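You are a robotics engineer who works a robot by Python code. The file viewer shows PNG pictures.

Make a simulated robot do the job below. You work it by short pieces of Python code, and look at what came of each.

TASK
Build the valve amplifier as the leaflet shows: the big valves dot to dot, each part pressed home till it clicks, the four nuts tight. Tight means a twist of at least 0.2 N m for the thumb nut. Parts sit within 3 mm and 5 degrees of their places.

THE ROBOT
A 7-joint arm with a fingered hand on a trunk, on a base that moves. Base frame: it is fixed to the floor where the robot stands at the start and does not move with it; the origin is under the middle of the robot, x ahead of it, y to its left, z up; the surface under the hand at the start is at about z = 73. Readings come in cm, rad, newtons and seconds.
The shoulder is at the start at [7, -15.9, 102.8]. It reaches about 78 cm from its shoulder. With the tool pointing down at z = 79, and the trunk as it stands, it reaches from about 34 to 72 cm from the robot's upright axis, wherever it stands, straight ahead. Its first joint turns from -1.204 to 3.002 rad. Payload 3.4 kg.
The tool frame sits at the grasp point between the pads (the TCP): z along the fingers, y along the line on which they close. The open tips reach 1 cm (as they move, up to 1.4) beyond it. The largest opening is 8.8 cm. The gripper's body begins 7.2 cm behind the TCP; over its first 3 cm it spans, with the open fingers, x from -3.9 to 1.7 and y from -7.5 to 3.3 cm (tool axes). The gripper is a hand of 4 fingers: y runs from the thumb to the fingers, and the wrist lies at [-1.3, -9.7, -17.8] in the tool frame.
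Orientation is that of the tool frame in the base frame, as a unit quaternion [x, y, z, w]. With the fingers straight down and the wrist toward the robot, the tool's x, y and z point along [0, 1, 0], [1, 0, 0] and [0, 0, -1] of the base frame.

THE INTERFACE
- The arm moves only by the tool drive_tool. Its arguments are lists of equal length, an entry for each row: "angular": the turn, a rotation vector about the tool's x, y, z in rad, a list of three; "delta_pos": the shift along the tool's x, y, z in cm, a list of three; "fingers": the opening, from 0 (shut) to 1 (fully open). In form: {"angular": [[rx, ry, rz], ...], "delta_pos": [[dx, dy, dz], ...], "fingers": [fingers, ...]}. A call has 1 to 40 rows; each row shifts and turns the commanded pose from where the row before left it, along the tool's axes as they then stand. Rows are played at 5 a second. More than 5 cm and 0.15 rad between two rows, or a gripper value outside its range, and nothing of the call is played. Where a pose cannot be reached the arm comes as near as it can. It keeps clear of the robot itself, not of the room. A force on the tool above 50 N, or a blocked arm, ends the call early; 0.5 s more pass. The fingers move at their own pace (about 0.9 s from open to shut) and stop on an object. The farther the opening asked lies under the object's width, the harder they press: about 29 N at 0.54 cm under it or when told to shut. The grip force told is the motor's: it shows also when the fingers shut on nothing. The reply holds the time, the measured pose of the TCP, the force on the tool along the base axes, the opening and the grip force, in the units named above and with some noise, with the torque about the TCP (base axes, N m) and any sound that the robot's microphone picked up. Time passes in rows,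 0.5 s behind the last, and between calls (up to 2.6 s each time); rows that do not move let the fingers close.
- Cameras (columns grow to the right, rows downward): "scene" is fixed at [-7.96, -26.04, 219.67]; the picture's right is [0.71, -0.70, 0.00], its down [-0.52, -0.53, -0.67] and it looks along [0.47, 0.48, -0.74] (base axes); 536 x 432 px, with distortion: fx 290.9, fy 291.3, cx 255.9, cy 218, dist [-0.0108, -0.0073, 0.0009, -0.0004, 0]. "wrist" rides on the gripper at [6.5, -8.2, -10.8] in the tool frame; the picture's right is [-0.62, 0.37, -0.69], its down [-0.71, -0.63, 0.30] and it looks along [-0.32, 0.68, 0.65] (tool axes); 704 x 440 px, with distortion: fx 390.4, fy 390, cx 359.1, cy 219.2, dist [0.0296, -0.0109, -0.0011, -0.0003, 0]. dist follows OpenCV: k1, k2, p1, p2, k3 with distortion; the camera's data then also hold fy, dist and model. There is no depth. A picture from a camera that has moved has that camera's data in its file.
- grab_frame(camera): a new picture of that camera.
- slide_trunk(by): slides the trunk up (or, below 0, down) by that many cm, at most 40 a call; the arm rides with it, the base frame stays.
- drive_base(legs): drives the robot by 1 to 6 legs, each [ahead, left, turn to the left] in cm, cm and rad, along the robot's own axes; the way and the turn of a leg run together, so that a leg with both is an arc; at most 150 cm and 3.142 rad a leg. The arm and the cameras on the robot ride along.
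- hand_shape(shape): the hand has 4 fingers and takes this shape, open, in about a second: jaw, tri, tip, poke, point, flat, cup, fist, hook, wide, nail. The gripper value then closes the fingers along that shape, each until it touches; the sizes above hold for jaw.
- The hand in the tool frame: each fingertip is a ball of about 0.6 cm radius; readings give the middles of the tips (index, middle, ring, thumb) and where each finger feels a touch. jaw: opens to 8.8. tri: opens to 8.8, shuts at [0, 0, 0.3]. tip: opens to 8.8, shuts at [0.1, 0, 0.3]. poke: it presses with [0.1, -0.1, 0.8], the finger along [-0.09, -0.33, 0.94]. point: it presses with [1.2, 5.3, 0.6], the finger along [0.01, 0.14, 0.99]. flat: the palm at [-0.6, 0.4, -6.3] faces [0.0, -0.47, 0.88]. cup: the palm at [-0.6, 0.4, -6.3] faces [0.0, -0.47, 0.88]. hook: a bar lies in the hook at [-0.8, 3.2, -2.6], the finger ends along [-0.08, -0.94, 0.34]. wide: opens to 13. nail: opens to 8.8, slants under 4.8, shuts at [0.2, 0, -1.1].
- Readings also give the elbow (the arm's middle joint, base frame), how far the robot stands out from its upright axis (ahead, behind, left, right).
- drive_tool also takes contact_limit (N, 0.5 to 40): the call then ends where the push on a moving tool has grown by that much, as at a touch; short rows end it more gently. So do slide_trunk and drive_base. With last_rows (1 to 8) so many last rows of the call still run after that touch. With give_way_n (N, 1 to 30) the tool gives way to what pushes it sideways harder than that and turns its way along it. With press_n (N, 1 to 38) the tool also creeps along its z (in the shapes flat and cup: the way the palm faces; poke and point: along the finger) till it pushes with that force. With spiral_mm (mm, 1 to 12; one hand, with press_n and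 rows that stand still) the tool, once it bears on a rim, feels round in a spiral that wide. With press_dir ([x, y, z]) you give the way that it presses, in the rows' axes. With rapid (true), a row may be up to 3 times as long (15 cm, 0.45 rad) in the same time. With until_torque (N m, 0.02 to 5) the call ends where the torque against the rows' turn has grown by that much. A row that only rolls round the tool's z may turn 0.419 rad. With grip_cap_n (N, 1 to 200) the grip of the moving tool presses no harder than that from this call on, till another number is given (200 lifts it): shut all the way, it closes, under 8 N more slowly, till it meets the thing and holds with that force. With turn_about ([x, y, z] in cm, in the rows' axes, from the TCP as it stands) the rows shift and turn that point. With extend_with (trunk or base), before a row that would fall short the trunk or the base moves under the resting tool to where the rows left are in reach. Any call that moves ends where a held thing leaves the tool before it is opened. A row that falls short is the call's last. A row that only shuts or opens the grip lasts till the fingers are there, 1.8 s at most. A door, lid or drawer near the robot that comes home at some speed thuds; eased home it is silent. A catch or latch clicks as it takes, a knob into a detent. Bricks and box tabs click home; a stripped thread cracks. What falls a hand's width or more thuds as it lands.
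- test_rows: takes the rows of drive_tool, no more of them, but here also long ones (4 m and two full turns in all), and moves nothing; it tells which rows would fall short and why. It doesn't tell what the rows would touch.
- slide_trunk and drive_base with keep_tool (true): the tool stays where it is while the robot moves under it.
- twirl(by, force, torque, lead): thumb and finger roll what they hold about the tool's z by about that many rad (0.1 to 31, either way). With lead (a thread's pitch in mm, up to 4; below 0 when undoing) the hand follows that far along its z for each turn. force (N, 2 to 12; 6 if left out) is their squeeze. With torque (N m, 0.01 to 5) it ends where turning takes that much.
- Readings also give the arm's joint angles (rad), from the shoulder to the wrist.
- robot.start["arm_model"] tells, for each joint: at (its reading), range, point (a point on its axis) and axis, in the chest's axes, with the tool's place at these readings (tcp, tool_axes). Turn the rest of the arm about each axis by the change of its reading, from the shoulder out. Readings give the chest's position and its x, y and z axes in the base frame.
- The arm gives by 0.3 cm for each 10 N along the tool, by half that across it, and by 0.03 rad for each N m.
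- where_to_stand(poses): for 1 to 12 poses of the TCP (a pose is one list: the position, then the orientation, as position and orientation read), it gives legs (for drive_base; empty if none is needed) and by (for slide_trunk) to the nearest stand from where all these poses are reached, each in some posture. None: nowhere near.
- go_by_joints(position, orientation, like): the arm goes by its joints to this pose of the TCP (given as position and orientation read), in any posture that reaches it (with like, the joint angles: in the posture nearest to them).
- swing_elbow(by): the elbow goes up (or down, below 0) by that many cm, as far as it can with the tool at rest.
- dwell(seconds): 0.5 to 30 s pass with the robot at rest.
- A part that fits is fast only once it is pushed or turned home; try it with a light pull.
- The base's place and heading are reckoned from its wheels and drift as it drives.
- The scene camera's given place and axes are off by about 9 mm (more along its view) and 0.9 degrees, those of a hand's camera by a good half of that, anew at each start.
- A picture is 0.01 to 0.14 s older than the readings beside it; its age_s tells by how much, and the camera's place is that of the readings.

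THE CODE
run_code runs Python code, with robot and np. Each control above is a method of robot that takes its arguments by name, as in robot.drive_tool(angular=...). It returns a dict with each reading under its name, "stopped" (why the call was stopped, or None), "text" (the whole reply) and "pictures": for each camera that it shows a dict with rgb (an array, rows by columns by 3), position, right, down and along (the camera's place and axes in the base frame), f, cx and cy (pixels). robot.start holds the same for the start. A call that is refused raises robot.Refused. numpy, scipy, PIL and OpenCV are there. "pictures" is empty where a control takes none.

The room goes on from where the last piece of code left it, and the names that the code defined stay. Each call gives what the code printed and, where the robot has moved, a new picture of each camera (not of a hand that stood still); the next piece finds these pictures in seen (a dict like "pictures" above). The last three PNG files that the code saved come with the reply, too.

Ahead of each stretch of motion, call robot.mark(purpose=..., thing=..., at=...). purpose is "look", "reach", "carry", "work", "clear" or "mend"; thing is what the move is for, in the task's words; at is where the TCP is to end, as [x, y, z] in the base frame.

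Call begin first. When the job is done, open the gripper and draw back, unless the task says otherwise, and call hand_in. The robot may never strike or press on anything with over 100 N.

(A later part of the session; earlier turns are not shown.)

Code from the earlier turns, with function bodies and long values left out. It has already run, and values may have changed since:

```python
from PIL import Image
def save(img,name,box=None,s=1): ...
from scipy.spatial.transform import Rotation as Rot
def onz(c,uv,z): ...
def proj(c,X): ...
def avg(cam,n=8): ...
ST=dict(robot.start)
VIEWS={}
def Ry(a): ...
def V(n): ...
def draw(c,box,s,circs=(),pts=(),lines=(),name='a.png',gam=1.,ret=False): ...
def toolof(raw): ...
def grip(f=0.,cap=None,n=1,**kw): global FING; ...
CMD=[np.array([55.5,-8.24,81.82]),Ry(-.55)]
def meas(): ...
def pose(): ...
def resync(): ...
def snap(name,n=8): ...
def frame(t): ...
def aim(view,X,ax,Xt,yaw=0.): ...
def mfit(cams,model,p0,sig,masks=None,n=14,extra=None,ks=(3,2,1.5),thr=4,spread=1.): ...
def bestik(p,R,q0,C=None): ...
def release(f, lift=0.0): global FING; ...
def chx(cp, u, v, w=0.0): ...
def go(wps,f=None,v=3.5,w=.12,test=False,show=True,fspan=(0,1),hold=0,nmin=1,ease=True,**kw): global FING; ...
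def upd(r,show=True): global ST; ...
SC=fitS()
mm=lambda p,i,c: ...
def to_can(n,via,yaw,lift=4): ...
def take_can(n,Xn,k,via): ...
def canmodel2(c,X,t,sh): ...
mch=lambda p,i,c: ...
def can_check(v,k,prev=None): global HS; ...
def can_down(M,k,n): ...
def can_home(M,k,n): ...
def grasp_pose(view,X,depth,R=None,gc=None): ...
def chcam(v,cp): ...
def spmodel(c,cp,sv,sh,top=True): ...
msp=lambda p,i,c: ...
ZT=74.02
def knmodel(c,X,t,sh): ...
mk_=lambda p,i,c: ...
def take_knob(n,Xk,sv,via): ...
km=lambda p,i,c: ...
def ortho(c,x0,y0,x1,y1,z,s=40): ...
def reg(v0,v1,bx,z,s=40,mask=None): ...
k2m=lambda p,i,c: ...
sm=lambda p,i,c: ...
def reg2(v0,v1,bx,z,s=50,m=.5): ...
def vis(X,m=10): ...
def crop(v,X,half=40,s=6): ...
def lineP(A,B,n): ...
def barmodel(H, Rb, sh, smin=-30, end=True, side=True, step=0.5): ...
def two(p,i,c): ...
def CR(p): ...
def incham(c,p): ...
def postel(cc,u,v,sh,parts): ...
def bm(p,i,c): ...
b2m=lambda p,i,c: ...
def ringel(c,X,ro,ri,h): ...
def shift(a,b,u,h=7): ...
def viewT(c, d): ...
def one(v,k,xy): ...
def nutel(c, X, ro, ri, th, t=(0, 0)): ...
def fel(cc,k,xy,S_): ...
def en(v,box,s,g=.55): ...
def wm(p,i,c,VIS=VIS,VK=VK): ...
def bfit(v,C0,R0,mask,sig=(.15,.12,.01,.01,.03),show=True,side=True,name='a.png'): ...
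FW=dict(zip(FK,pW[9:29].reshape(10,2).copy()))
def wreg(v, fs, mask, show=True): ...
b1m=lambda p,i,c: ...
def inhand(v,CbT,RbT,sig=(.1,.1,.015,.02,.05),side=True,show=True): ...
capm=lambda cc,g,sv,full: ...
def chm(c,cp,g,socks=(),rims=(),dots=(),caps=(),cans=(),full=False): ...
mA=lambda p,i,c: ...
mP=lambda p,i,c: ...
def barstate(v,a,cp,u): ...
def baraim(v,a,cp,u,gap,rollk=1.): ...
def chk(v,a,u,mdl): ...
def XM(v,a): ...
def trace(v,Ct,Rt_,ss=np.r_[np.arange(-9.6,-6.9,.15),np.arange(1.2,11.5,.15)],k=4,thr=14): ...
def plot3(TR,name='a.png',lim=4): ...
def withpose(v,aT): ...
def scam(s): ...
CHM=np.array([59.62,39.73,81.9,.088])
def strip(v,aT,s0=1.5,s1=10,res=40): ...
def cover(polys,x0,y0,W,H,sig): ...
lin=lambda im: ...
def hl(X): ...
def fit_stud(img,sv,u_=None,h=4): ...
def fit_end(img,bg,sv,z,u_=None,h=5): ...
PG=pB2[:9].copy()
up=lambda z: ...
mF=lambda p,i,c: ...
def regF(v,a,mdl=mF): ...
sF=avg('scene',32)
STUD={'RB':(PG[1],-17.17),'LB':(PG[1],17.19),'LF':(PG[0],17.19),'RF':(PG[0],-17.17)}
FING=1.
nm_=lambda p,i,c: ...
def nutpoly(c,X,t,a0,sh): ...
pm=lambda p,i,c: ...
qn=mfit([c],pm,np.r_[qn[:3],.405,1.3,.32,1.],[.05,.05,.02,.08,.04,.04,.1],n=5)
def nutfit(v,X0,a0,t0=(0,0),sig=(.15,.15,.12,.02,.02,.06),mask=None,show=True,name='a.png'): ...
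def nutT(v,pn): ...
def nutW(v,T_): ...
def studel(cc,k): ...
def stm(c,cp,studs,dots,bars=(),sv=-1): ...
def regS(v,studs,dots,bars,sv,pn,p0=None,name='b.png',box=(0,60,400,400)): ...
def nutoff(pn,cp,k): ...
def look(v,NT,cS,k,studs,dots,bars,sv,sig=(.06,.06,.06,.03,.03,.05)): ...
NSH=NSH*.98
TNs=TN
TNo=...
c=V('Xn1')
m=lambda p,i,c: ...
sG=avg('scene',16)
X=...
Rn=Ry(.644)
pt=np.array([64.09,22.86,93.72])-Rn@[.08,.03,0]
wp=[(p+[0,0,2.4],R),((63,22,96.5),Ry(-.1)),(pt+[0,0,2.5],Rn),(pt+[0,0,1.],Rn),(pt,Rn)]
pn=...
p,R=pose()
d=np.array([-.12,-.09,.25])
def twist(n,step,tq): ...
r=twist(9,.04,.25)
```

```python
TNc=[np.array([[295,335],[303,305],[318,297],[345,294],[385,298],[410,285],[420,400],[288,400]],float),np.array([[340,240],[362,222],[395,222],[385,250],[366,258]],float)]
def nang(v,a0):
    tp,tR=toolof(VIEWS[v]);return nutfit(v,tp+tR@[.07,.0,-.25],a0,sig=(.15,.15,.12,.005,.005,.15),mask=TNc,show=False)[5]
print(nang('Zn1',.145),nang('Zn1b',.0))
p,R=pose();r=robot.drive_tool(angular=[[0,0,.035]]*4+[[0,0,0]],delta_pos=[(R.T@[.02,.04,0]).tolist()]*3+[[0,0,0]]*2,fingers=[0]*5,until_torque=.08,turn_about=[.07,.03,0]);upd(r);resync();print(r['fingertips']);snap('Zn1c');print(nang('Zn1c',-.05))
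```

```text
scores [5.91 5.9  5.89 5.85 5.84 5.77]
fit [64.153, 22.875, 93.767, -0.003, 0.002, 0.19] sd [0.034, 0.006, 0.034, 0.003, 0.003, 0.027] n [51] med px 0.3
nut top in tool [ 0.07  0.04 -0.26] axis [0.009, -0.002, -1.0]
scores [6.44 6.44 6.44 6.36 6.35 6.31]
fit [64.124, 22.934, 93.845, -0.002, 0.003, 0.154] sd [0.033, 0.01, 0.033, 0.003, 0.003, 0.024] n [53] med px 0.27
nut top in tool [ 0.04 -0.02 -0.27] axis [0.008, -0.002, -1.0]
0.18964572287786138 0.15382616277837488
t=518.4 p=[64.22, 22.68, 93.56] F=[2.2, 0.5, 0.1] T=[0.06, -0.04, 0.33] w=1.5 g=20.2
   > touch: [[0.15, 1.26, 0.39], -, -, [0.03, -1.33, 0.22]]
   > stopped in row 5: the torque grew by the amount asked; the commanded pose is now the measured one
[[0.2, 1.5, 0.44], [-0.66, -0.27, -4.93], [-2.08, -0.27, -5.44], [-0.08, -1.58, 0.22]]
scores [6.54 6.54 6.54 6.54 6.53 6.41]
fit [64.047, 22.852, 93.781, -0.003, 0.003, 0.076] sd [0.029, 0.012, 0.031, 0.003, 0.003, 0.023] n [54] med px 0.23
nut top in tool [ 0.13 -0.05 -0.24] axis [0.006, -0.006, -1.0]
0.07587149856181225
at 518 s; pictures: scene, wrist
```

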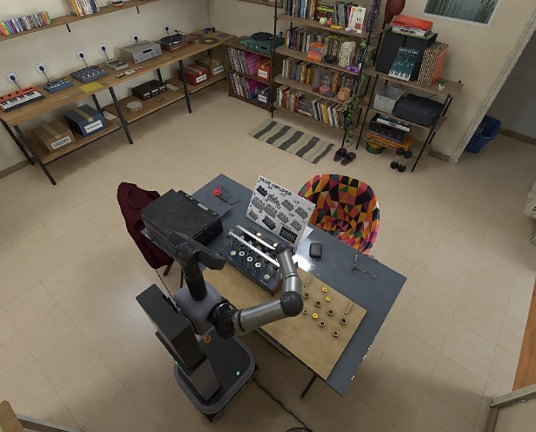

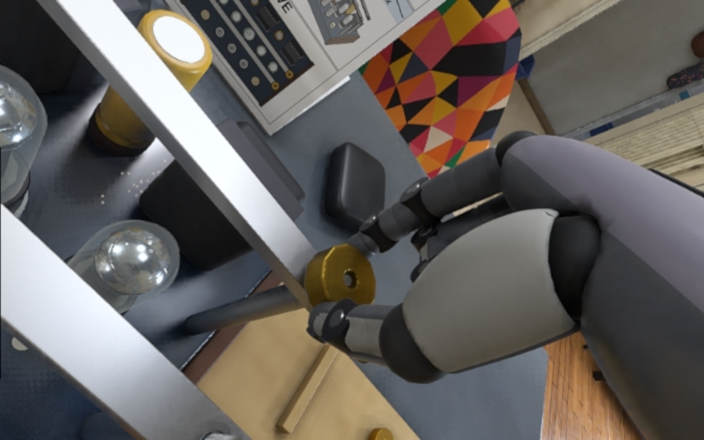

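```python
NSH=qn[4:7]*.987
def to_nut(k,via,yaw=.8):
    p,R=pose();N=np.r_[FW[k],78.4]-[.1,0,0];Rn=Ry(yaw);y0=np.arctan2(R[1,1],R[0,1])
    wp=[(p+[0,0,2.5],R)]+[(q,Ry(y0+(yaw-y0)*(i+1)/(len(via)+1))) for i,q in enumerate(via)]+[(N+[0,0,3],Rn),(N,Rn)]
    assert go(wp+[(N-[0,0,3.2],Rn)],test=True)
    robot.mark(purpose='clear',thing='thumb nut',at=(p+[0,0,3]).tolist());release(.43)
    robot.mark(purpose='reach',thing='thumb nut',at=[N[0],N[1],75.2]);go(wp,v=3.6,hold=1);snap('H'+k)
TH=[np.array([[288,345],[296,324],[312,317],[345,320],[385,318],[410,285],[420,400],[288,400]],float),np.array([[350,240],[365,222],[395,222],[385,250],[362,258]],float)]
def hovfit(k):
    c=V('H'+k);m=lambda p,i,c:nutpoly(c,p[:3],(0,0),p[3],NSH)
    q=mfit([c],m,np.r_[FW[k]-[.1,0],ZT+1.44,.26],[.2,.2,.05,.2],masks=[TH],n=10);u=proj(c,q[:3]).astype(int)
    draw(c,(u[0]-65,u[1]-55,u[0]+55,u[1]+55),6,[m(q,0,c)[0]],gam=.7);return q
to_nut('n2',[(66.5,19,96.5),(71,7,89)]);q2=hovfit('n2')
```

```text
t=519.9 p=[64.19, 22.69, 93.59] F=[-0.2, -0.3, -0.3] T=[-0.01, -0.02, 0.02] w=3.83 g=0.1
   > mean force: [0.34, 0.06, 0.02]
t=522.9 p=[72.34, 1.9, 78.38] F=[0.3, 0.5, 0.2] T=[0.0, -0.01, -0.01] w=3.82 g=0.2
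   err [-0.15  0.19 -0.02] [-0.15 -0.06  0.11] q [1.62, 0.869, 1.204, 0.949, -0.801, -0.897, -1.004]
scores [6.07 6.07 6.07 6.05 6.05 6.05]
fit [72.484, 1.854, 75.575, 0.236] sd [0.019, 0.006, 0.024, 0.021] n [75] med px 0.33
at 523 s; pictures: scene, wrist, a.png
```

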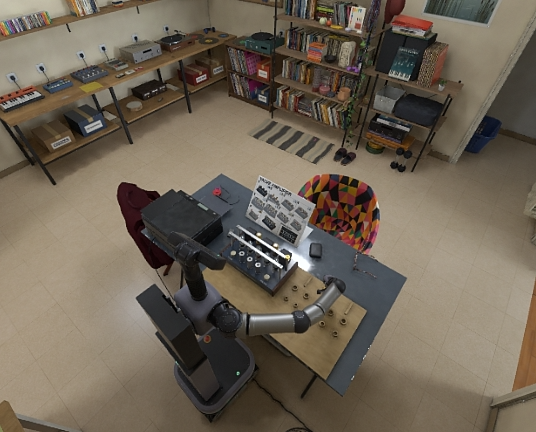

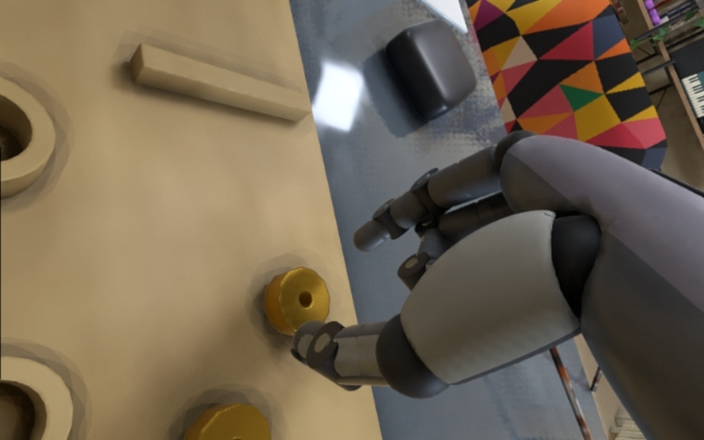

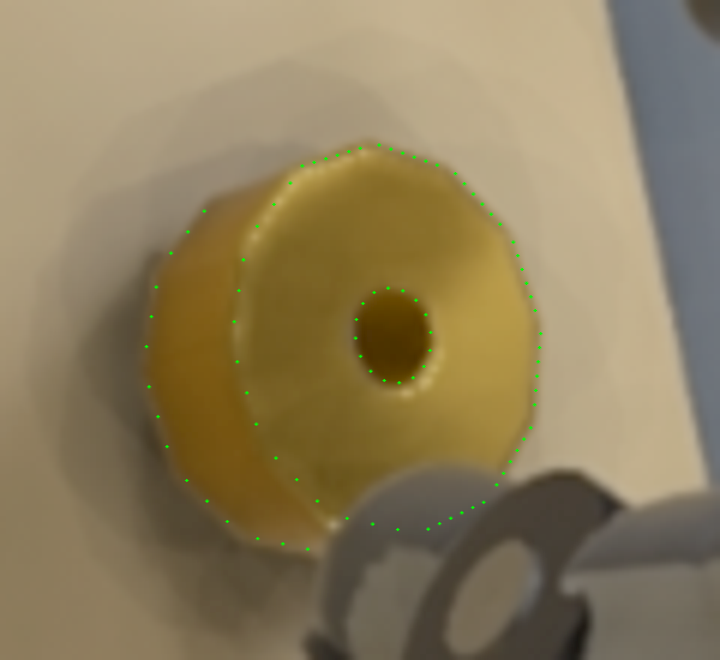

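```python
def take_nut(k,q):
    v='H'+k;c=V(v);zt=(q[2]+ZT+1.44)/2;X=onz(c,proj(c,q[:3]),zt)
    yn=q[3]+np.round((.8-q[3])/(np.pi/6))*np.pi/6
    pt,Rt=grasp_pose(v,X,.25,R=Ry(yn),gc=np.array([.06,.03]));print(pt,yn)
    go([(pt+[0,0,1.4],Rt),(pt,Rt)],v=.9,w=.07,hold=1);snap('o'+k)
    pn=nutfit('o'+k,X,q[3],sig=(.15,.15,.1,.003,.003,.03),mask=TH,show=False);T_=nutT('o'+k,pn)[0]
    d=T_-[.06,.03,-.28]
    if abs(d[0])>.17 or abs(d[1])>.3 or abs(d[2])>.17:
        d*=.85;p,R=pose();r=robot.drive_tool(angular=[[0,0,0]],delta_pos=[d.tolist()],fingers=[FING]);upd(r,False);CMD[0]=p+R@d;print('   trimmed',d)
    r=grip(0,6)
    if r['grasp_force']<3: r=grip(0,6)
    snap('g'+k);tp,tR=toolof(VIEWS['g'+k]);pn=nutfit('g'+k,tp+tR@[.06,.04,-.28],q[3],sig=(.1,.1,.12,.03,.03,.05),mask=TNs);return nutT('g'+k,pn)
TN=TNs
NT=take_nut('n2',q2)
```

```text
[72.64  1.56 75.3 ] 0.7593219905553344
t=524.2 p=[72.66, 1.56, 75.47] F=[0.7, 0.2, 0.4] T=[0.02, -0.04, 0.02] w=3.82 g=0.0
   err [ 0.02 -0.    0.17] [ 0.05  0.11 -0.02] q [1.557, 0.848, 1.201, 0.913, -0.775, -0.838, -1.016]
scores [6.18 6.18 6.18 6.18 6.18 6.18]
fit [72.418, 1.767, 75.458, -0.0, 0.0, 0.256] sd [0.02, 0.004, 0.02, 0.002, 0.002, 0.013] n [81] med px 0.21
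nut top in tool [ 0.19 -0.03 -0.14] axis [0.001, 0.002, -1.0]
t=525.9 p=[72.67, 1.58, 75.45] F=[0.0, 0.5, 0.1] T=[0.0, 0.03, 0.01] w=2.08 g=6.3
   > mean force: [0.17, -0.24, -0.09]
   > touch: [[0.08, 1.25, 0.3], -, -, [0.25, -1.38, 0.13]]
   tips [[0.02, 1.48, 0.35], [-0.69, -0.26, -4.69], [-2.1, -0.54, -5.13], [-0.04, -1.79, 0.23]]
scores [6.1  6.1  6.09 6.09 6.09 5.93]
fit [72.446, 1.868, 75.408, -0.032, 0.011, 0.251] sd [0.028, 0.008, 0.03, 0.007, 0.01, 0.018] n [61] med px 0.3
nut top in tool [ 0.23  0.04 -0.1 ] axis [0.03, -0.014, -0.999]
at 526 s; pictures: scene, wrist, a.png
```

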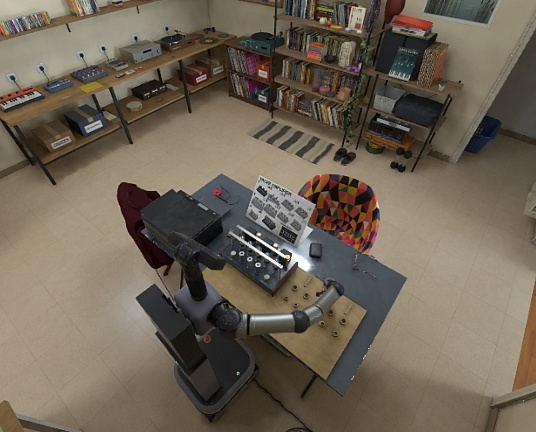

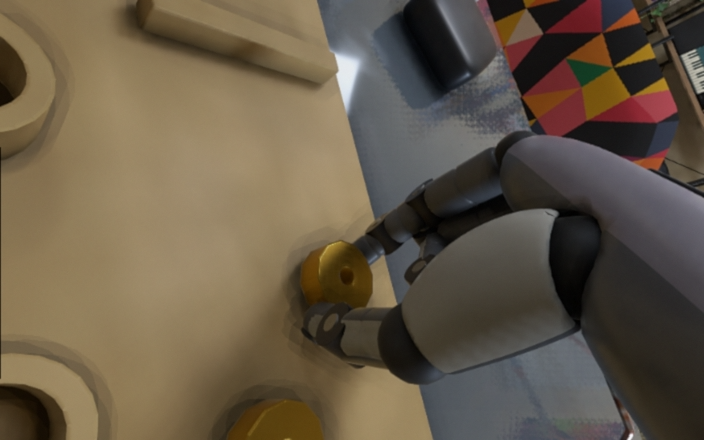

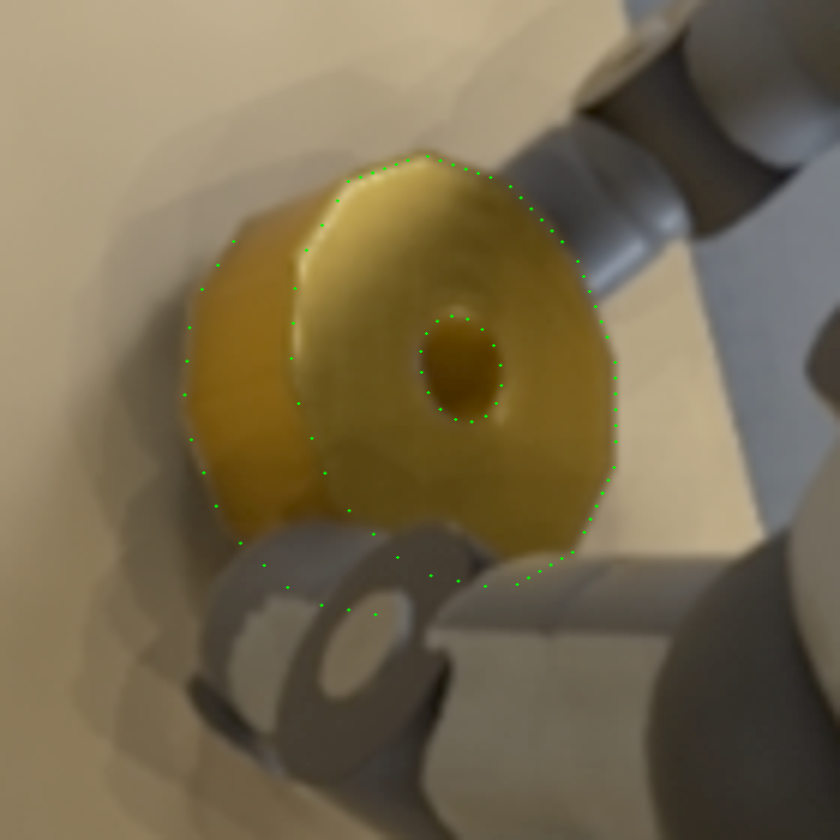

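```python
def to_stud(k,key,NT,via,yaw=.85):
    S=chx(CHM,*STUD[key],PG[5]);p,R=pose();Rn=Ry(yaw);pt=S+[0,0,3.75]-Rn@[NT[0][0],NT[0][1],0]
    wp=[(p+[0,0,3],R)]+[(q,Rn) for q in via]+[(pt+[0,-.8,1.2],Rn),(pt,Rn)]
    assert go(wp+[(pt-[0,0,4],Rn)],test=True)
    robot.mark(purpose='carry',thing='thumb nut',at=(S+[0,0,.5]).tolist());go(wp,v=3.6,hold=1);snap('P'+k)
    X0,a0_,t0=nutW('P'+k,NT);return nutfit('P'+k,X0,a0_,t0,sig=(.1,.1,.1,.04,.04,.05))
pn=to_stud('n2','LB',NT,[(71.5,4,87),(68,17,98),(63,38,99.3)])
```

```text
t=530.9 p=[61.06, 57.29, 97.04] F=[0.1, -0.6, -1.5] T=[0.03, 0.03, 0.01] w=1.95 g=6.2
   > touch: [[0.11, 1.24, 0.48], -, -, [0.16, -1.23, 0.24]]
   err [-0.14  0.36 -0.24] [ 0.04  0.11 -0.18] q [2.126, -0.216, 1.194, 1.045, -1.068, -0.85, 0.365]
scores [7.57 7.57 7.57 7.57 7.57 7.57]
fit [60.967, 57.558, 97.16, -0.042, 0.037, 0.376] sd [0.025, 0.009, 0.028, 0.006, 0.01, 0.018] n [63] med px 0.21
nut top in tool [ 0.24  0.01 -0.14] axis [0.058, 0.001, -0.998]
at 531 s; pictures: scene, wrist, a.png
```

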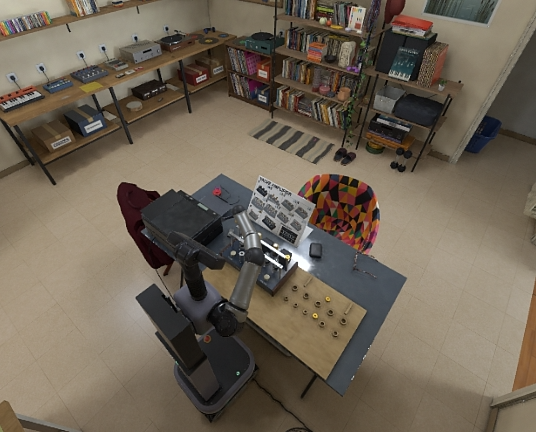

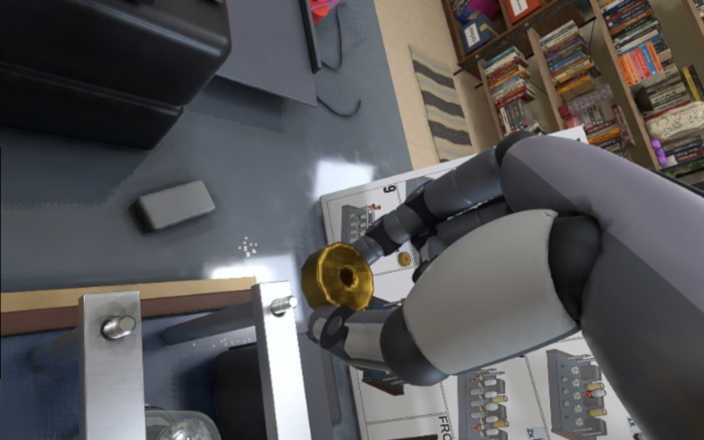

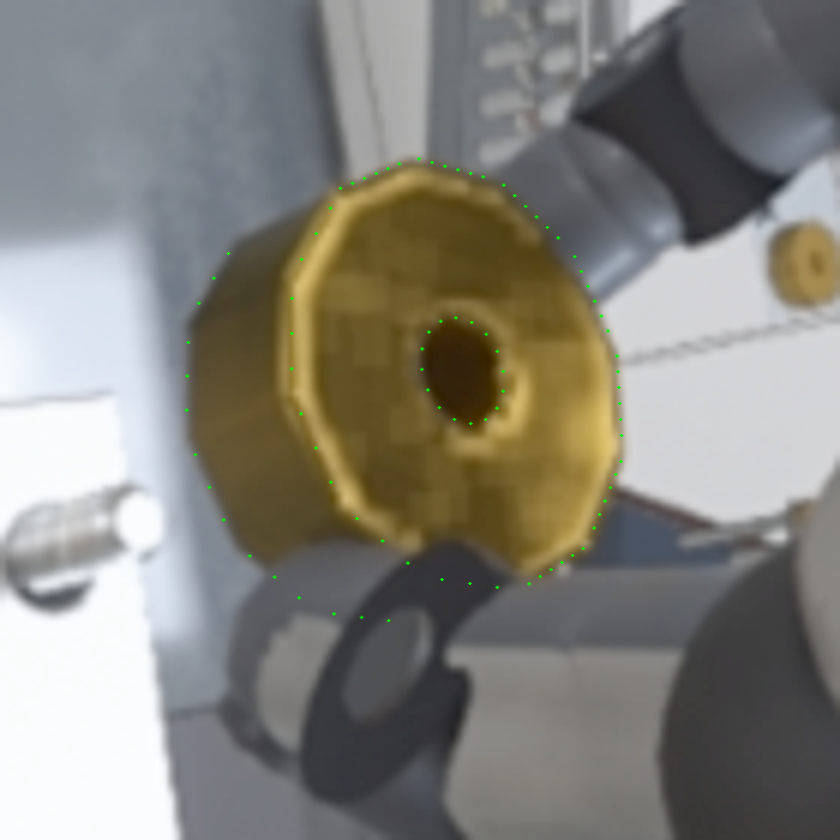

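```python
LB_=(0,240,400,440)
cS=regS('Pn2',['LB','LF'],[],PG[:2],1,pn,box=LB_);Xb,ax,S=nutoff(pn,cS,'LB')
```

```text
scores [5.76 5.76 5.75 5.75 5.75]
fit [59.669, 39.836, 81.98, 0.088, 0.0, 0.0, -0.021, 0.001, -0.009, 0.034, -0.14, -0.0] sd [0.022, 0.012, 0.028, 0.001, 0.001, 0.001, 0.009, 0.008, 0.023, 0.012, 0.011, 0.024] n [84] med px 0.25
nut bottom - stud top [-0.077, 0.288, 2.127] tilt [-0.042, 0.037]
at 531 s; pictures: b.png
```

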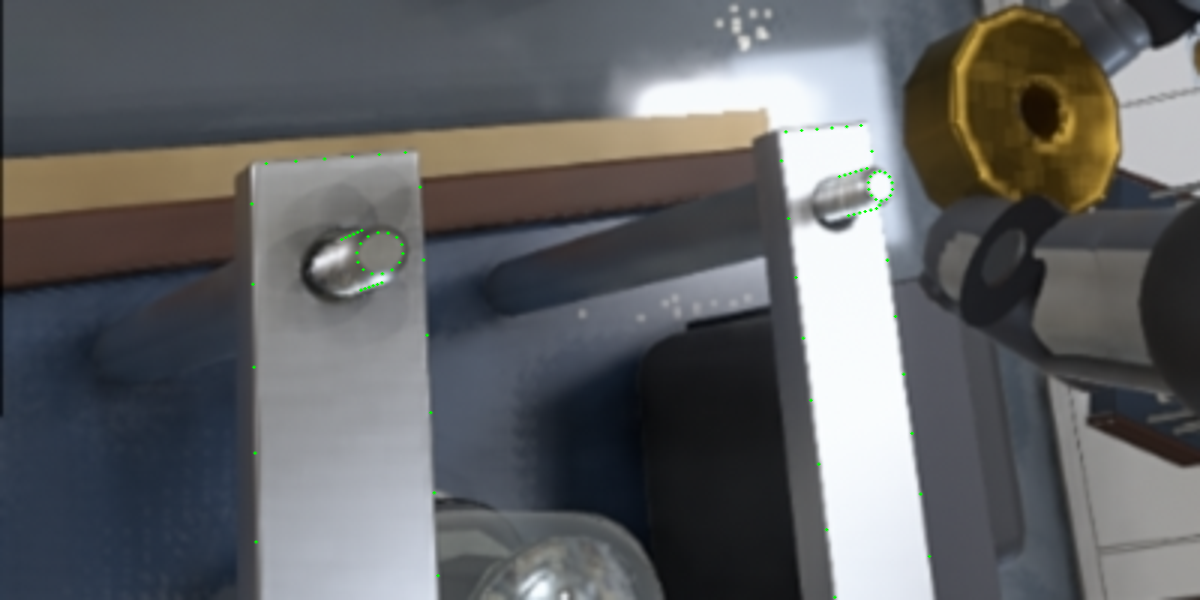

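```python
TN=[np.array([[298,335],[305,313],[320,305],[345,302],[385,305],[410,285],[420,400],[288,400]],float),TNs[1]]
NT=nutT('Pn2',pn);pt,Rt=aim('Pn2',Xb,frame(pn[3:5]*.8)[:,2],S+[0,0,.4])
go([(pt+[0,0,.6],Rt),(pt,Rt)],v=.6,w=.02,hold=1);snap('Qn2')
def look(v,NT,cS,k,studs,dots,bars,sv,sig=(.06,.06,.06,.03,.03,.05),box=(0,60,400,400)):
    X0,a0_,t0=nutW(v,NT);pn=nutfit(v,X0,a0_,t0,sig=sig)
    cS=regS(v,studs,dots,bars,sv,pn,p0=np.r_[CHM,0,0,cS[6:]],box=box);return (pn,cS)+nutoff(pn,cS,k)
pn,cS,Xb,ax,S=look('Qn2',NT,cS,'LB',['LF'],[],PG[:2],1,box=LB_)
```

```text
t=532.4 p=[61.23, 56.81, 95.37] F=[-0.3, -0.1, -0.7] T=[0.02, 0.03, 0.0] w=1.96 g=5.5
   > touch: [[0.12, 1.15, 0.44], -, -, [0.09, -1.28, 0.23]]
   err [-0.09  0.21 -0.18] [ 0.17  0.08 -0.18] q [2.094, -0.18, 1.178, 1.091, -1.065, -0.799, 0.372]
scores [7.62 7.62 7.62 7.62 7.62 7.62]
fit [60.973, 57.07, 95.558, -0.002, 0.015, 0.37] sd [0.02, 0.008, 0.023, 0.006, 0.009, 0.018] n [61] med px 0.24
nut top in tool [ 0.26  0.04 -0.12] axis [0.058, 0.012, -0.998]
scores [5.81 5.81 5.81 5.81 5.81]
fit [59.563, 39.827, 81.961, 0.088, -0.0, -0.0, -0.038, 0.03, -0.012, 0.047, -0.13, 0.008] sd [0.027, 0.015, 0.046, 0.001, 0.001, 0.001, 0.008, 0.009, 0.023, 0.02, 0.014, 0.024] n [54] med px 0.21
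nut bottom - stud top [-0.02, -0.163, 0.546] tilt [-0.002, 0.015]
at 532 s; pictures: scene, wrist, a.png, b.png
```

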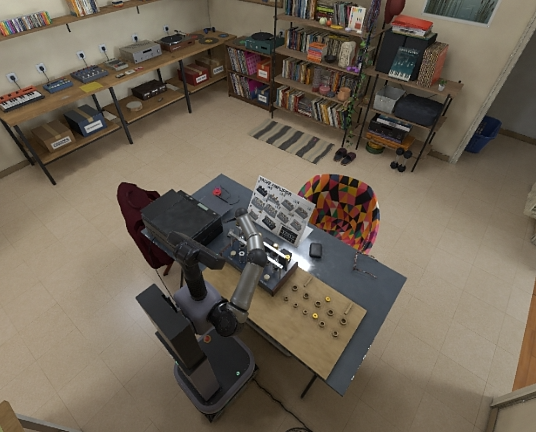

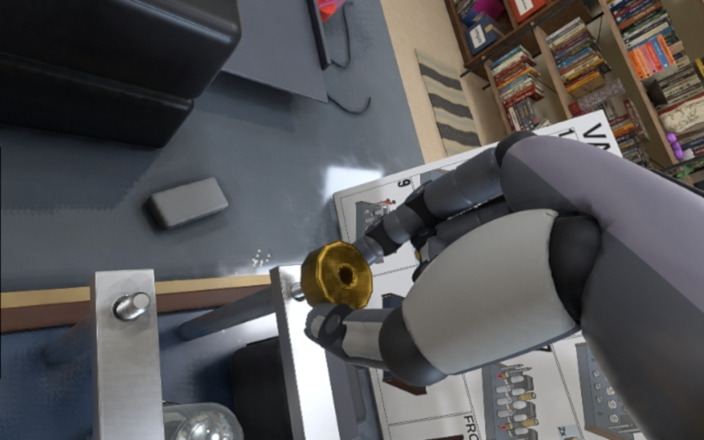

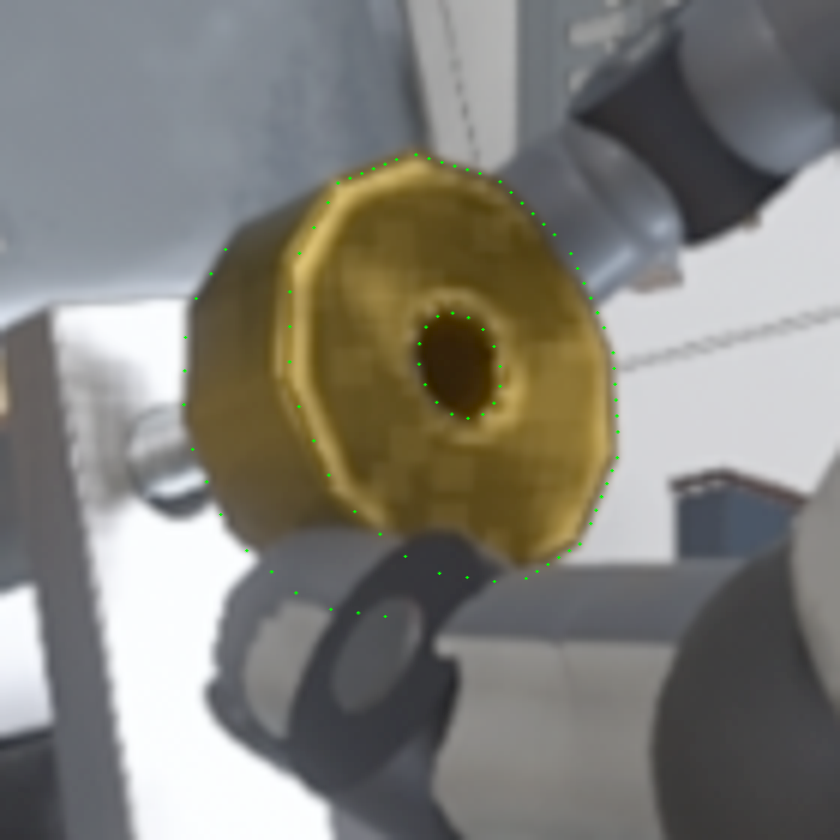

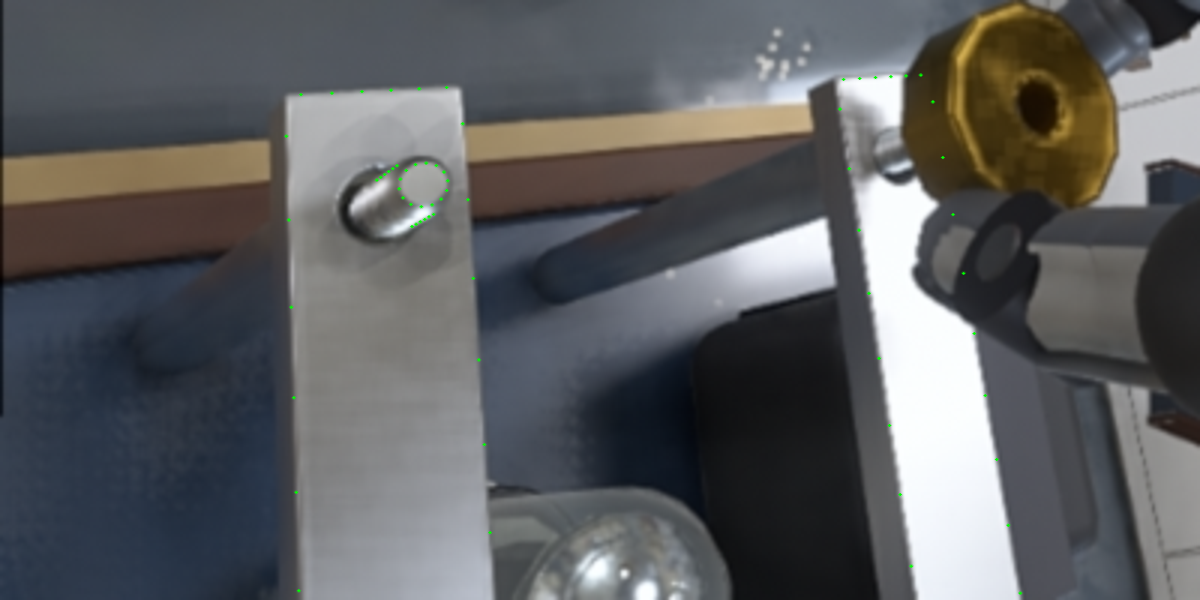

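```python
robot.mark(purpose='work',thing='thumb nut',at=(S+[0,0,.1]).tolist())
p,R=pose();d=np.array([.09,.16,0])
go([(p+d+[0,0,-.2],R),(p+d+[0,0,-1.7],R)],v=.15,ease=False,contact_limit=2.4);snap('Rn2')
NT=nutT('Qn2',pn);pn,cS,Xb,ax,S=look('Rn2',NT,cS,'LB',['LF'],[],PG[:2],1,box=LB_)
```

```text
t=535.1 p=[61.35, 56.95, 94.02] F=[0.7, 0.6, 2.0] T=[-0.04, 0.0, 0.01] w=2.01 g=6.0
   > touch: [[0.06, 1.2, 0.39], -, -, [0.03, -1.31, 0.16]]
   err [-0.06  0.19  0.17] [ 0.13 -0.03 -0.18] q [2.077, -0.19, 1.154, 1.098, -1.073, -0.766, 0.382]
scores [7.58 7.58 7.58 7.58 7.57 7.57]
fit [61.137, 57.126, 94.063, -0.012, 0.016, 0.381] sd [0.02, 0.008, 0.023, 0.006, 0.009, 0.018] n [60] med px 0.21
nut top in tool [ 0.25  0.05 -0.12] axis [0.063, 0.008, -0.998]
scores [5.43 5.43 5.43 5.43 5.43]
fit [59.56, 39.703, 81.943, 0.088, 0.0, -0.0, -0.031, 0.02, -0.016, 0.06, -0.13, 0.01] sd [0.027, 0.015, 0.04, 0.001, 0.001, 0.001, 0.008, 0.008, 0.022, 0.023, 0.04, 0.026] n [46] med px 0.2
nut bottom - stud top [0.158, 0.017, -0.934] tilt [-0.012, 0.016]
at 535 s; pictures: scene, wrist, a.png, b.png
```

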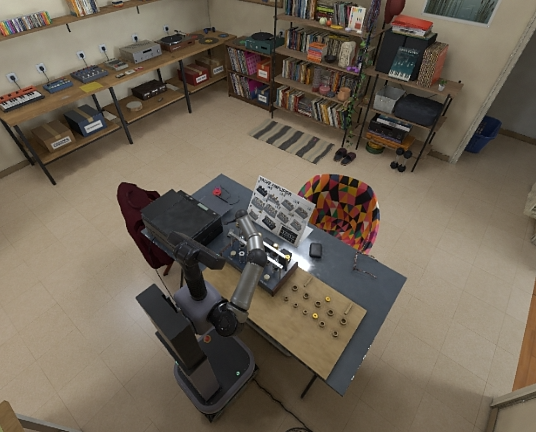

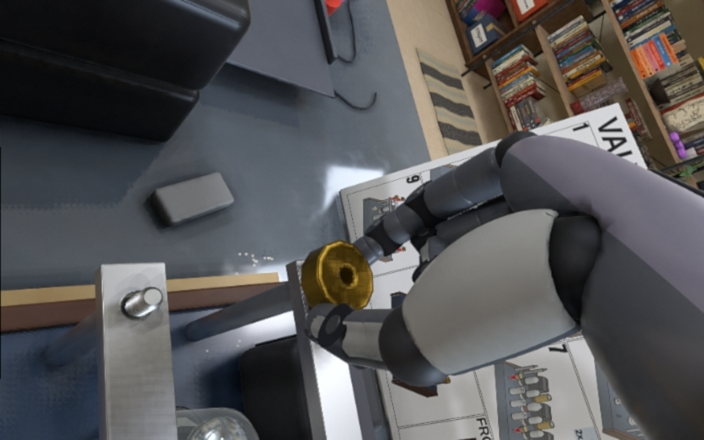

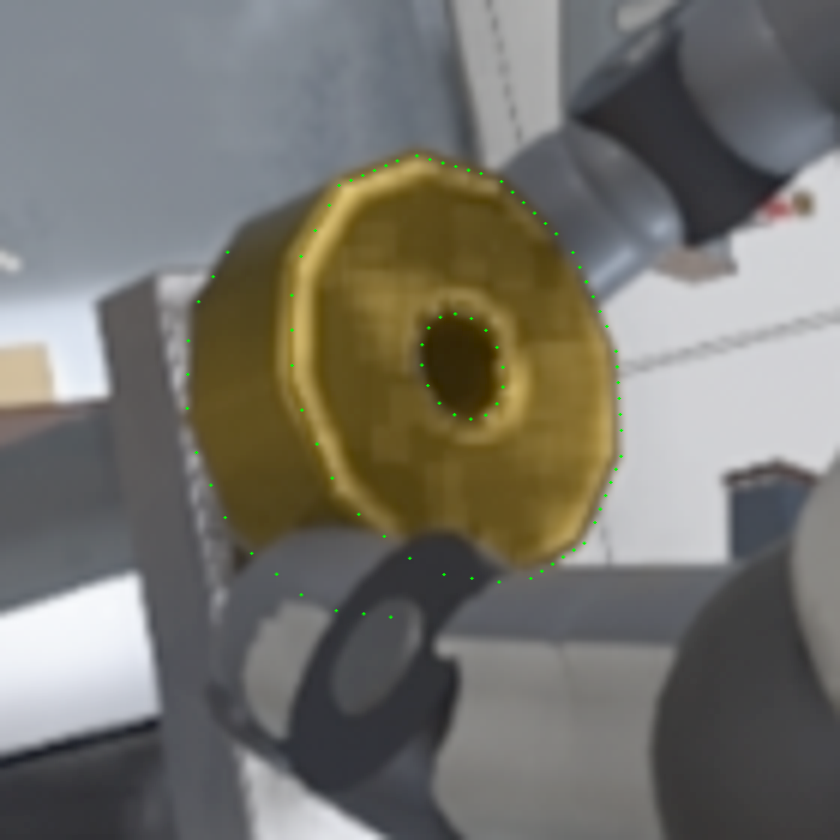

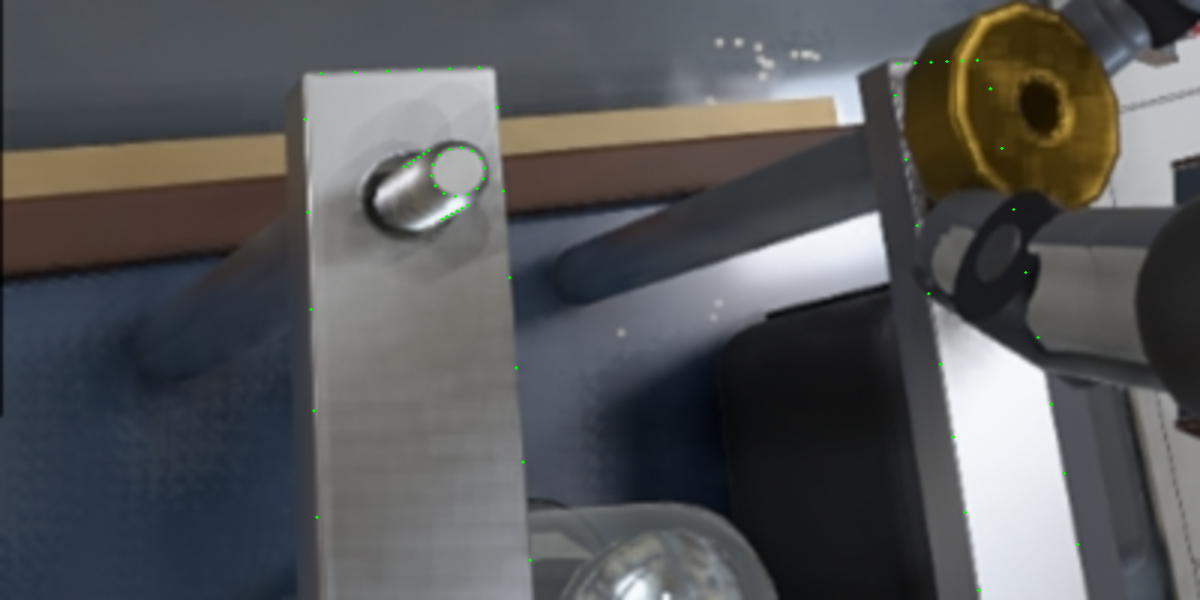

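```python
def recentre(v,cS,key,topz,f=.37):
    # level the hand and put the stud's axis at the pinch's middle; topz: wanted tool z of the nut's top
    global FING
    tp,tR=toolof(VIEWS[v]);p,R=pose();yaw=np.arctan2(tR[1,1],tR[0,1]);Rd=Ry(yaw)@tR.T
    S=cS[:3]+CR(cS)@[*STUD[key],PG[5]];want=np.r_[(S-Ry(yaw)@[.1,0,0])[:2],topz];d=want-tp;print('   shift',d,'turn',Rot.from_matrix(Rd).as_rotvec())
    go([(p+d,Rd@R)],f=f,fspan=(0,.34),v=.15,w=.02,nmin=3,ease=False)
recentre('Rn2',cS,'LB',S[2]-.79+1.42-.3)
r=robot.twirl(by=31,force=6,lead=1.0);upd(r);resync();snap('Wn2')
TN=TNo;pn,cS,Xb,ax,S=look('Wn2',(np.array([.1,0,-.3]),np.array([0,0,-1.]),0),cS,'LB',['LF'],[],PG[:2],1,box=LB_,sig=(.1,.1,.1,.01,.01,.3))
```

```text
shift [-0.22  0.09 -0.03] turn [-0.03 -0.03 -0.  ]
t=536.4 p=[61.0, 57.07, 93.67] F=[0.4, 0.3, 0.4] T=[0.01, 0.02, 0.01] w=3.46 g=0.0
   err [-0.2   0.22 -0.15] [-0.1   0.03 -0.16] q [2.103, -0.215, 1.131, 1.107, -1.089, -0.773, 0.405]
t=626.3 p=[61.31, 57.09, 93.48] F=[-0.9, -0.2, -0.5] T=[0.0, 0.0, -0.01] w=2.81 g=0.1
   > mean force: [-0.05, 0.4, 0.06]
   > fingers rolled: 23.248
   > strokes: 33
scores [7.11 7.11 7.11 7.11 7.11 7.11]
fit [61.193, 57.076, 93.729, 0.001, 0.006, 0.835] sd [0.023, 0.007, 0.025, 0.004, 0.005, 0.018] n [70] med px 0.28
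nut top in tool [ 0.1   0.05 -0.26] axis [0.007, -0.009, -1.0]
scores [5.87 5.87 5.87 5.87 5.87]
fit [59.621, 39.67, 81.985, 0.088, 0.0, 0.0, -0.032, 0.017, -0.017, 0.074, -0.13, 0.012] sd [0.028, 0.014, 0.039, 0.001, 0.001, 0.001, 0.008, 0.008, 0.022, 0.023, 0.04, 0.026] n [46] med px 0.21
nut bottom - stud top [0.131, 0.017, -1.312] tilt [0.001, 0.006]
at 626 s; pictures: scene, wrist, a.png, b.png
```

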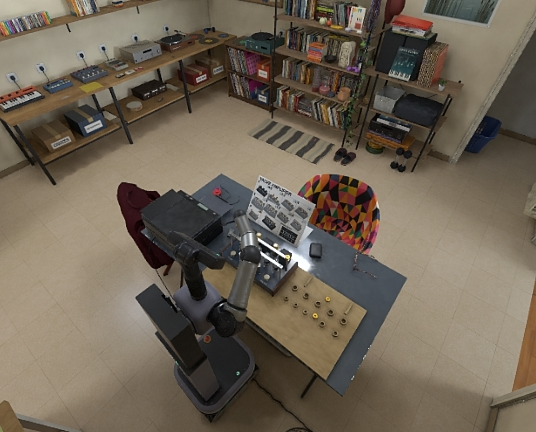

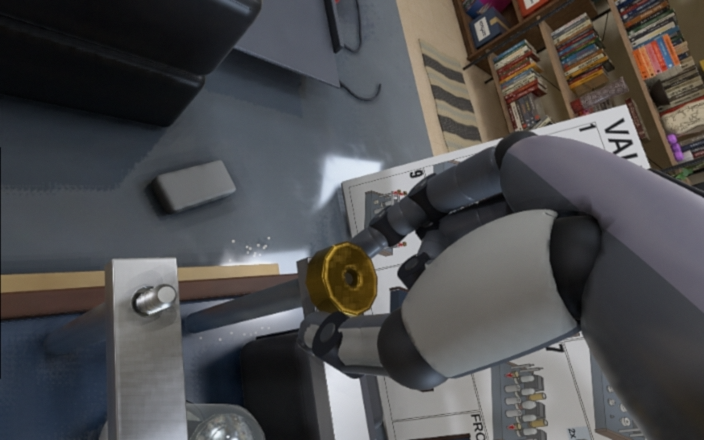

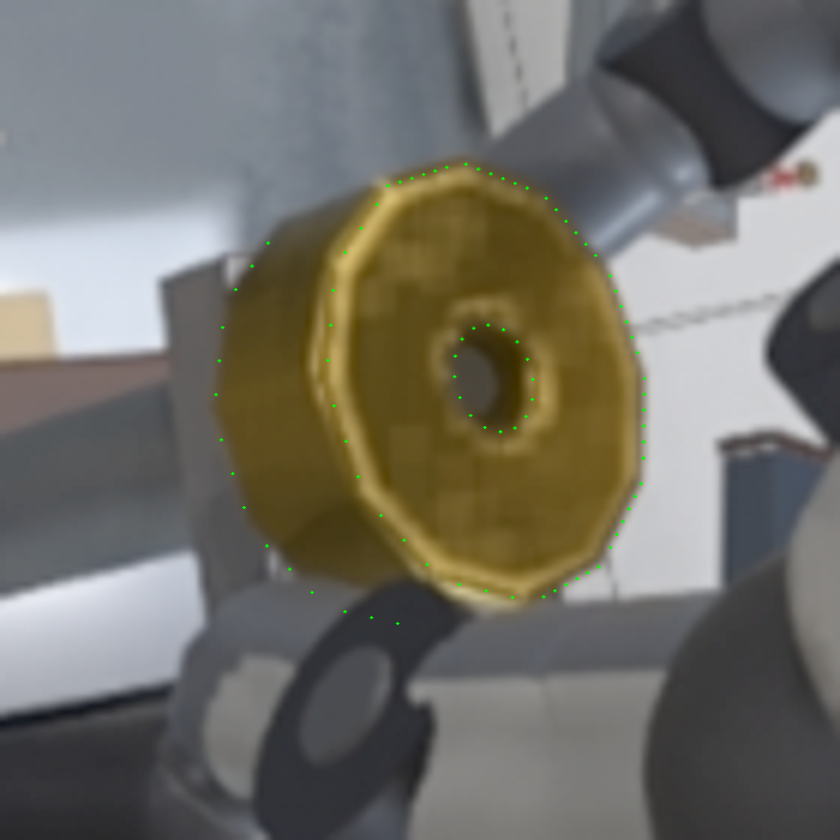

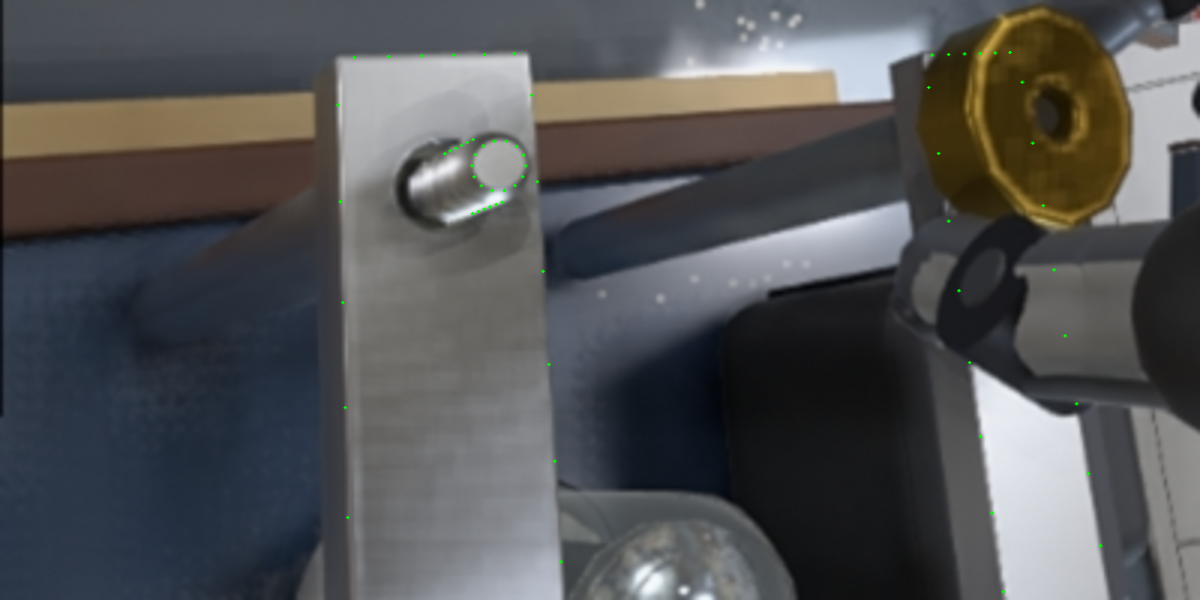

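```python
print(ST['text'].split('\n')[-4:])
FING=.32
r=grip(0,20)
if r['grasp_force']<10: r=grip(0,20)
print([l for l in r['text'].split('\n') if 'allow' in l]);snap('Zn2')
r=twist(14,.04,.28);snap('Zn2b');print(nang('Zn2',.835),nang('Zn2b',.7))
```

```text
['chest position: [10.55, 30.9, 102.99]', 'chest axes: [[1.0, 0.0062, -0.0008], [-0.0062, 1.0, 0.0], [0.0008, 0.0, 1.0]]', 'fingers rolled: 23.248', 'strokes: 33']
t=627.8 p=[61.31, 57.04, 93.46] F=[-0.9, -2.6, -0.1] T=[0.01, -0.01, -0.03] w=1.8 g=19.5
   > mean force: [-0.56, -0.74, 0.09]
   > touch: [[0.0, 1.31, 0.25], -, -, [0.01, -1.2, 0.36]]
   tips [[0.16, 1.48, 0.35], [-0.68, -0.29, -4.7], [-2.07, -0.56, -5.22], [-0.07, -1.53, 0.33]]
["joints allow a turn about the tool's z of: [0.0, -0.698]"]
t=632.7 p=[61.45, 56.66, 93.42] F=[1.4, -6.6, -0.5] T=[0.03, -0.03, 0.21] w=1.61 g=20.2
   > touch: [[0.04, 1.02, 0.22], -, -, [-0.13, -1.21, 0.2]]
   yaw 0.298 tips [0.01, 1.23, 0.27] [-0.35, -1.46, 0.15]
scores [7.04 7.03 6.99 6.98 6.91 6.89]
fit [61.007, 57.31, 93.73, -0.001, -0.0, 0.84] sd [0.028, 0.01, 0.03, 0.003, 0.003, 0.023] n [52] med px 0.27
nut top in tool [ 0.13  0.1  -0.27] axis [0.006, -0.015, -1.0]
scores [6.27 6.13 6.07 5.55 5.44 5.31]
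fit [61.197, 57.099, 93.705, -0.003, 0.002, 0.801] sd [0.026, 0.008, 0.028, 0.003, 0.003, 0.022] n [56] med px 0.38
nut top in tool [ 0.52 -0.02 -0.24] axis [-0.004, -0.013, -1.0]
0.8401201832584182 0.8011979558823562
at 633 s; pictures: scene, wrist
```

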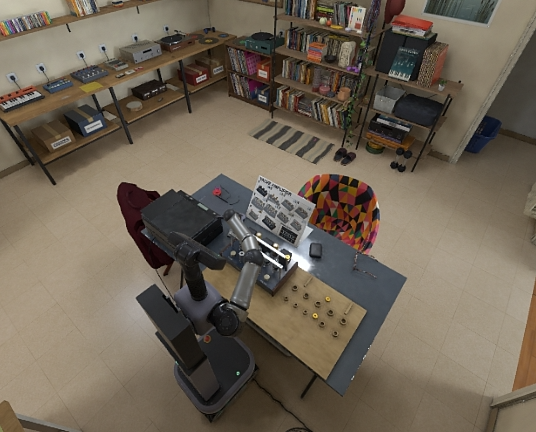

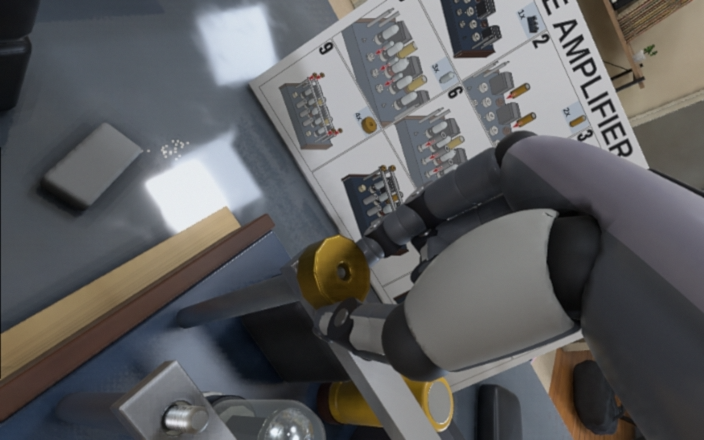

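```python
print(ST['text']);save(VIEWS['Zn2b']['rgb'],'a.png',(260,190,430,380),4)
q0=np.array(ST['joint angles']);X=chx(CHM,*STUD['LB'],11.6)
for y in (.3,.5,.8,1.0,1.32,1.6,1.85): print(y,bestik(X,Ry(y),q0)[0].round(2))
```

```text
clock: 632.7
position: [61.45, 56.66, 93.42]
orientation: [0.594, 0.804, -0.006, -0.001]
contact_force: [1.4, -6.6, -0.5]
wrist_torque: [0.03, -0.03, 0.21]
width: 1.61
grasp_force: 20.2
shape: tip
fingertips: [[0.01, 1.23, 0.27], [-0.62, -0.16, -4.92], [-2.19, -0.29, -5.66], [-0.35, -1.46, 0.15]]
touch: [[0.04, 1.02, 0.22], -, -, [-0.13, -1.21, 0.2]]
joint angles: [1.967, -0.278, 1.36, 1.065, -1.651, -1.178, 1.124]
elbow: [41.83, 25.5, 112.13]
joints allow a turn about the tool's z of: [0.175, -1.396]
trunk travel left (down, up): [-65.2, 18.8]
robot x, y, heading: [10.54, 30.86, 0.002]
stands out: [55.0, 25.1, 30.9, 26.0]
chest position: [10.62, 30.68, 102.85]
chest axes: [[1.0, 0.0061, -0.0011], [-0.0061, 1.0, 0.0016], [0.0011, -0.0016, 1.0]]
0.3 [ 1.84 -0.27  1.53  1.07 -1.86 -1.29  1.12]
0.5 [ 1.83 -0.21  1.54  1.11 -1.81 -1.18  0.92]
0.8 [ 1.81 -0.16  1.54  1.11 -1.65 -1.05  0.55]
1.0 [ 1.8  -0.14  1.55  1.06 -1.5  -1.    0.26]
1.32 [ 1.78 -0.18  1.55  0.9  -1.22 -1.02 -0.26]
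1.6 [ 1.76 -0.29  1.55  0.63 -0.99 -1.17 -0.73]
1.85 [ 1.75 -0.4   1.57  0.39 -0.88 -1.34 -1.07]
at 633 s; pictures: a.png
```

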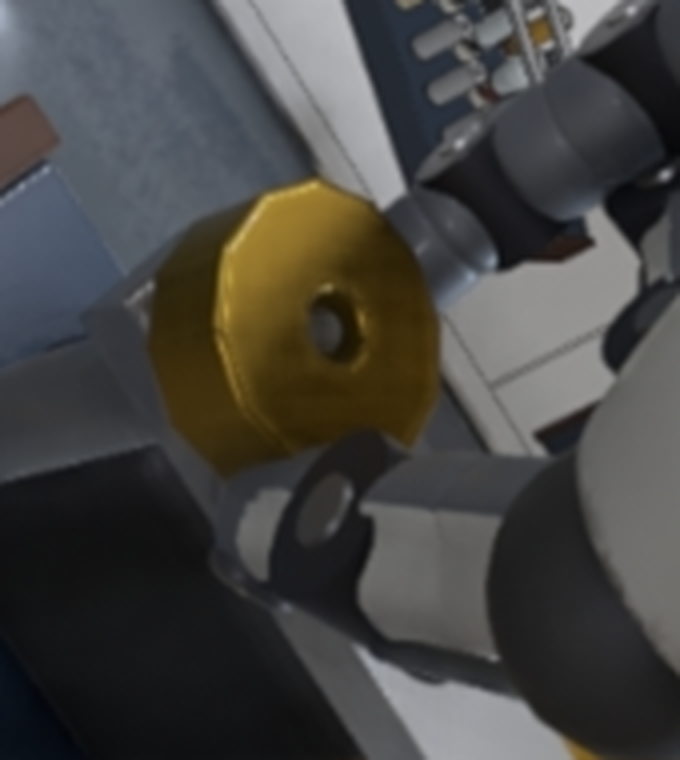

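```python
to_nut('n4',[(60.5,50,97.5),(60,25,98.5),(58.5,8,93)]);q4=hovfit('n4')
```

```text
t=635.2 p=[61.34, 56.46, 93.4] F=[1.1, -0.5, -0.8] T=[0.01, 0.05, 0.05] w=3.91 g=0.2
   > mean force: [-0.55, -4.5, 0.01]
t=640.2 p=[56.34, -2.84, 78.14] F=[0.2, 1.4, -0.4] T=[0.01, 0.0, -0.01] w=3.88 g=0.0
   err [-0.62  0.69 -0.26] [ 0.3   0.13 -0.5 ] q [1.803, 1.524, 1.122, 1.695, -1.105, -0.86, -0.841]
   (resynced)
scores [5.93 5.88 5.88 5.86 5.84 5.83]
fit [56.858, -3.41, 75.464, 0.057] sd [0.021, 0.006, 0.026, 0.022] n [64] med px 0.24
at 640 s; pictures: scene, wrist, a.png
```

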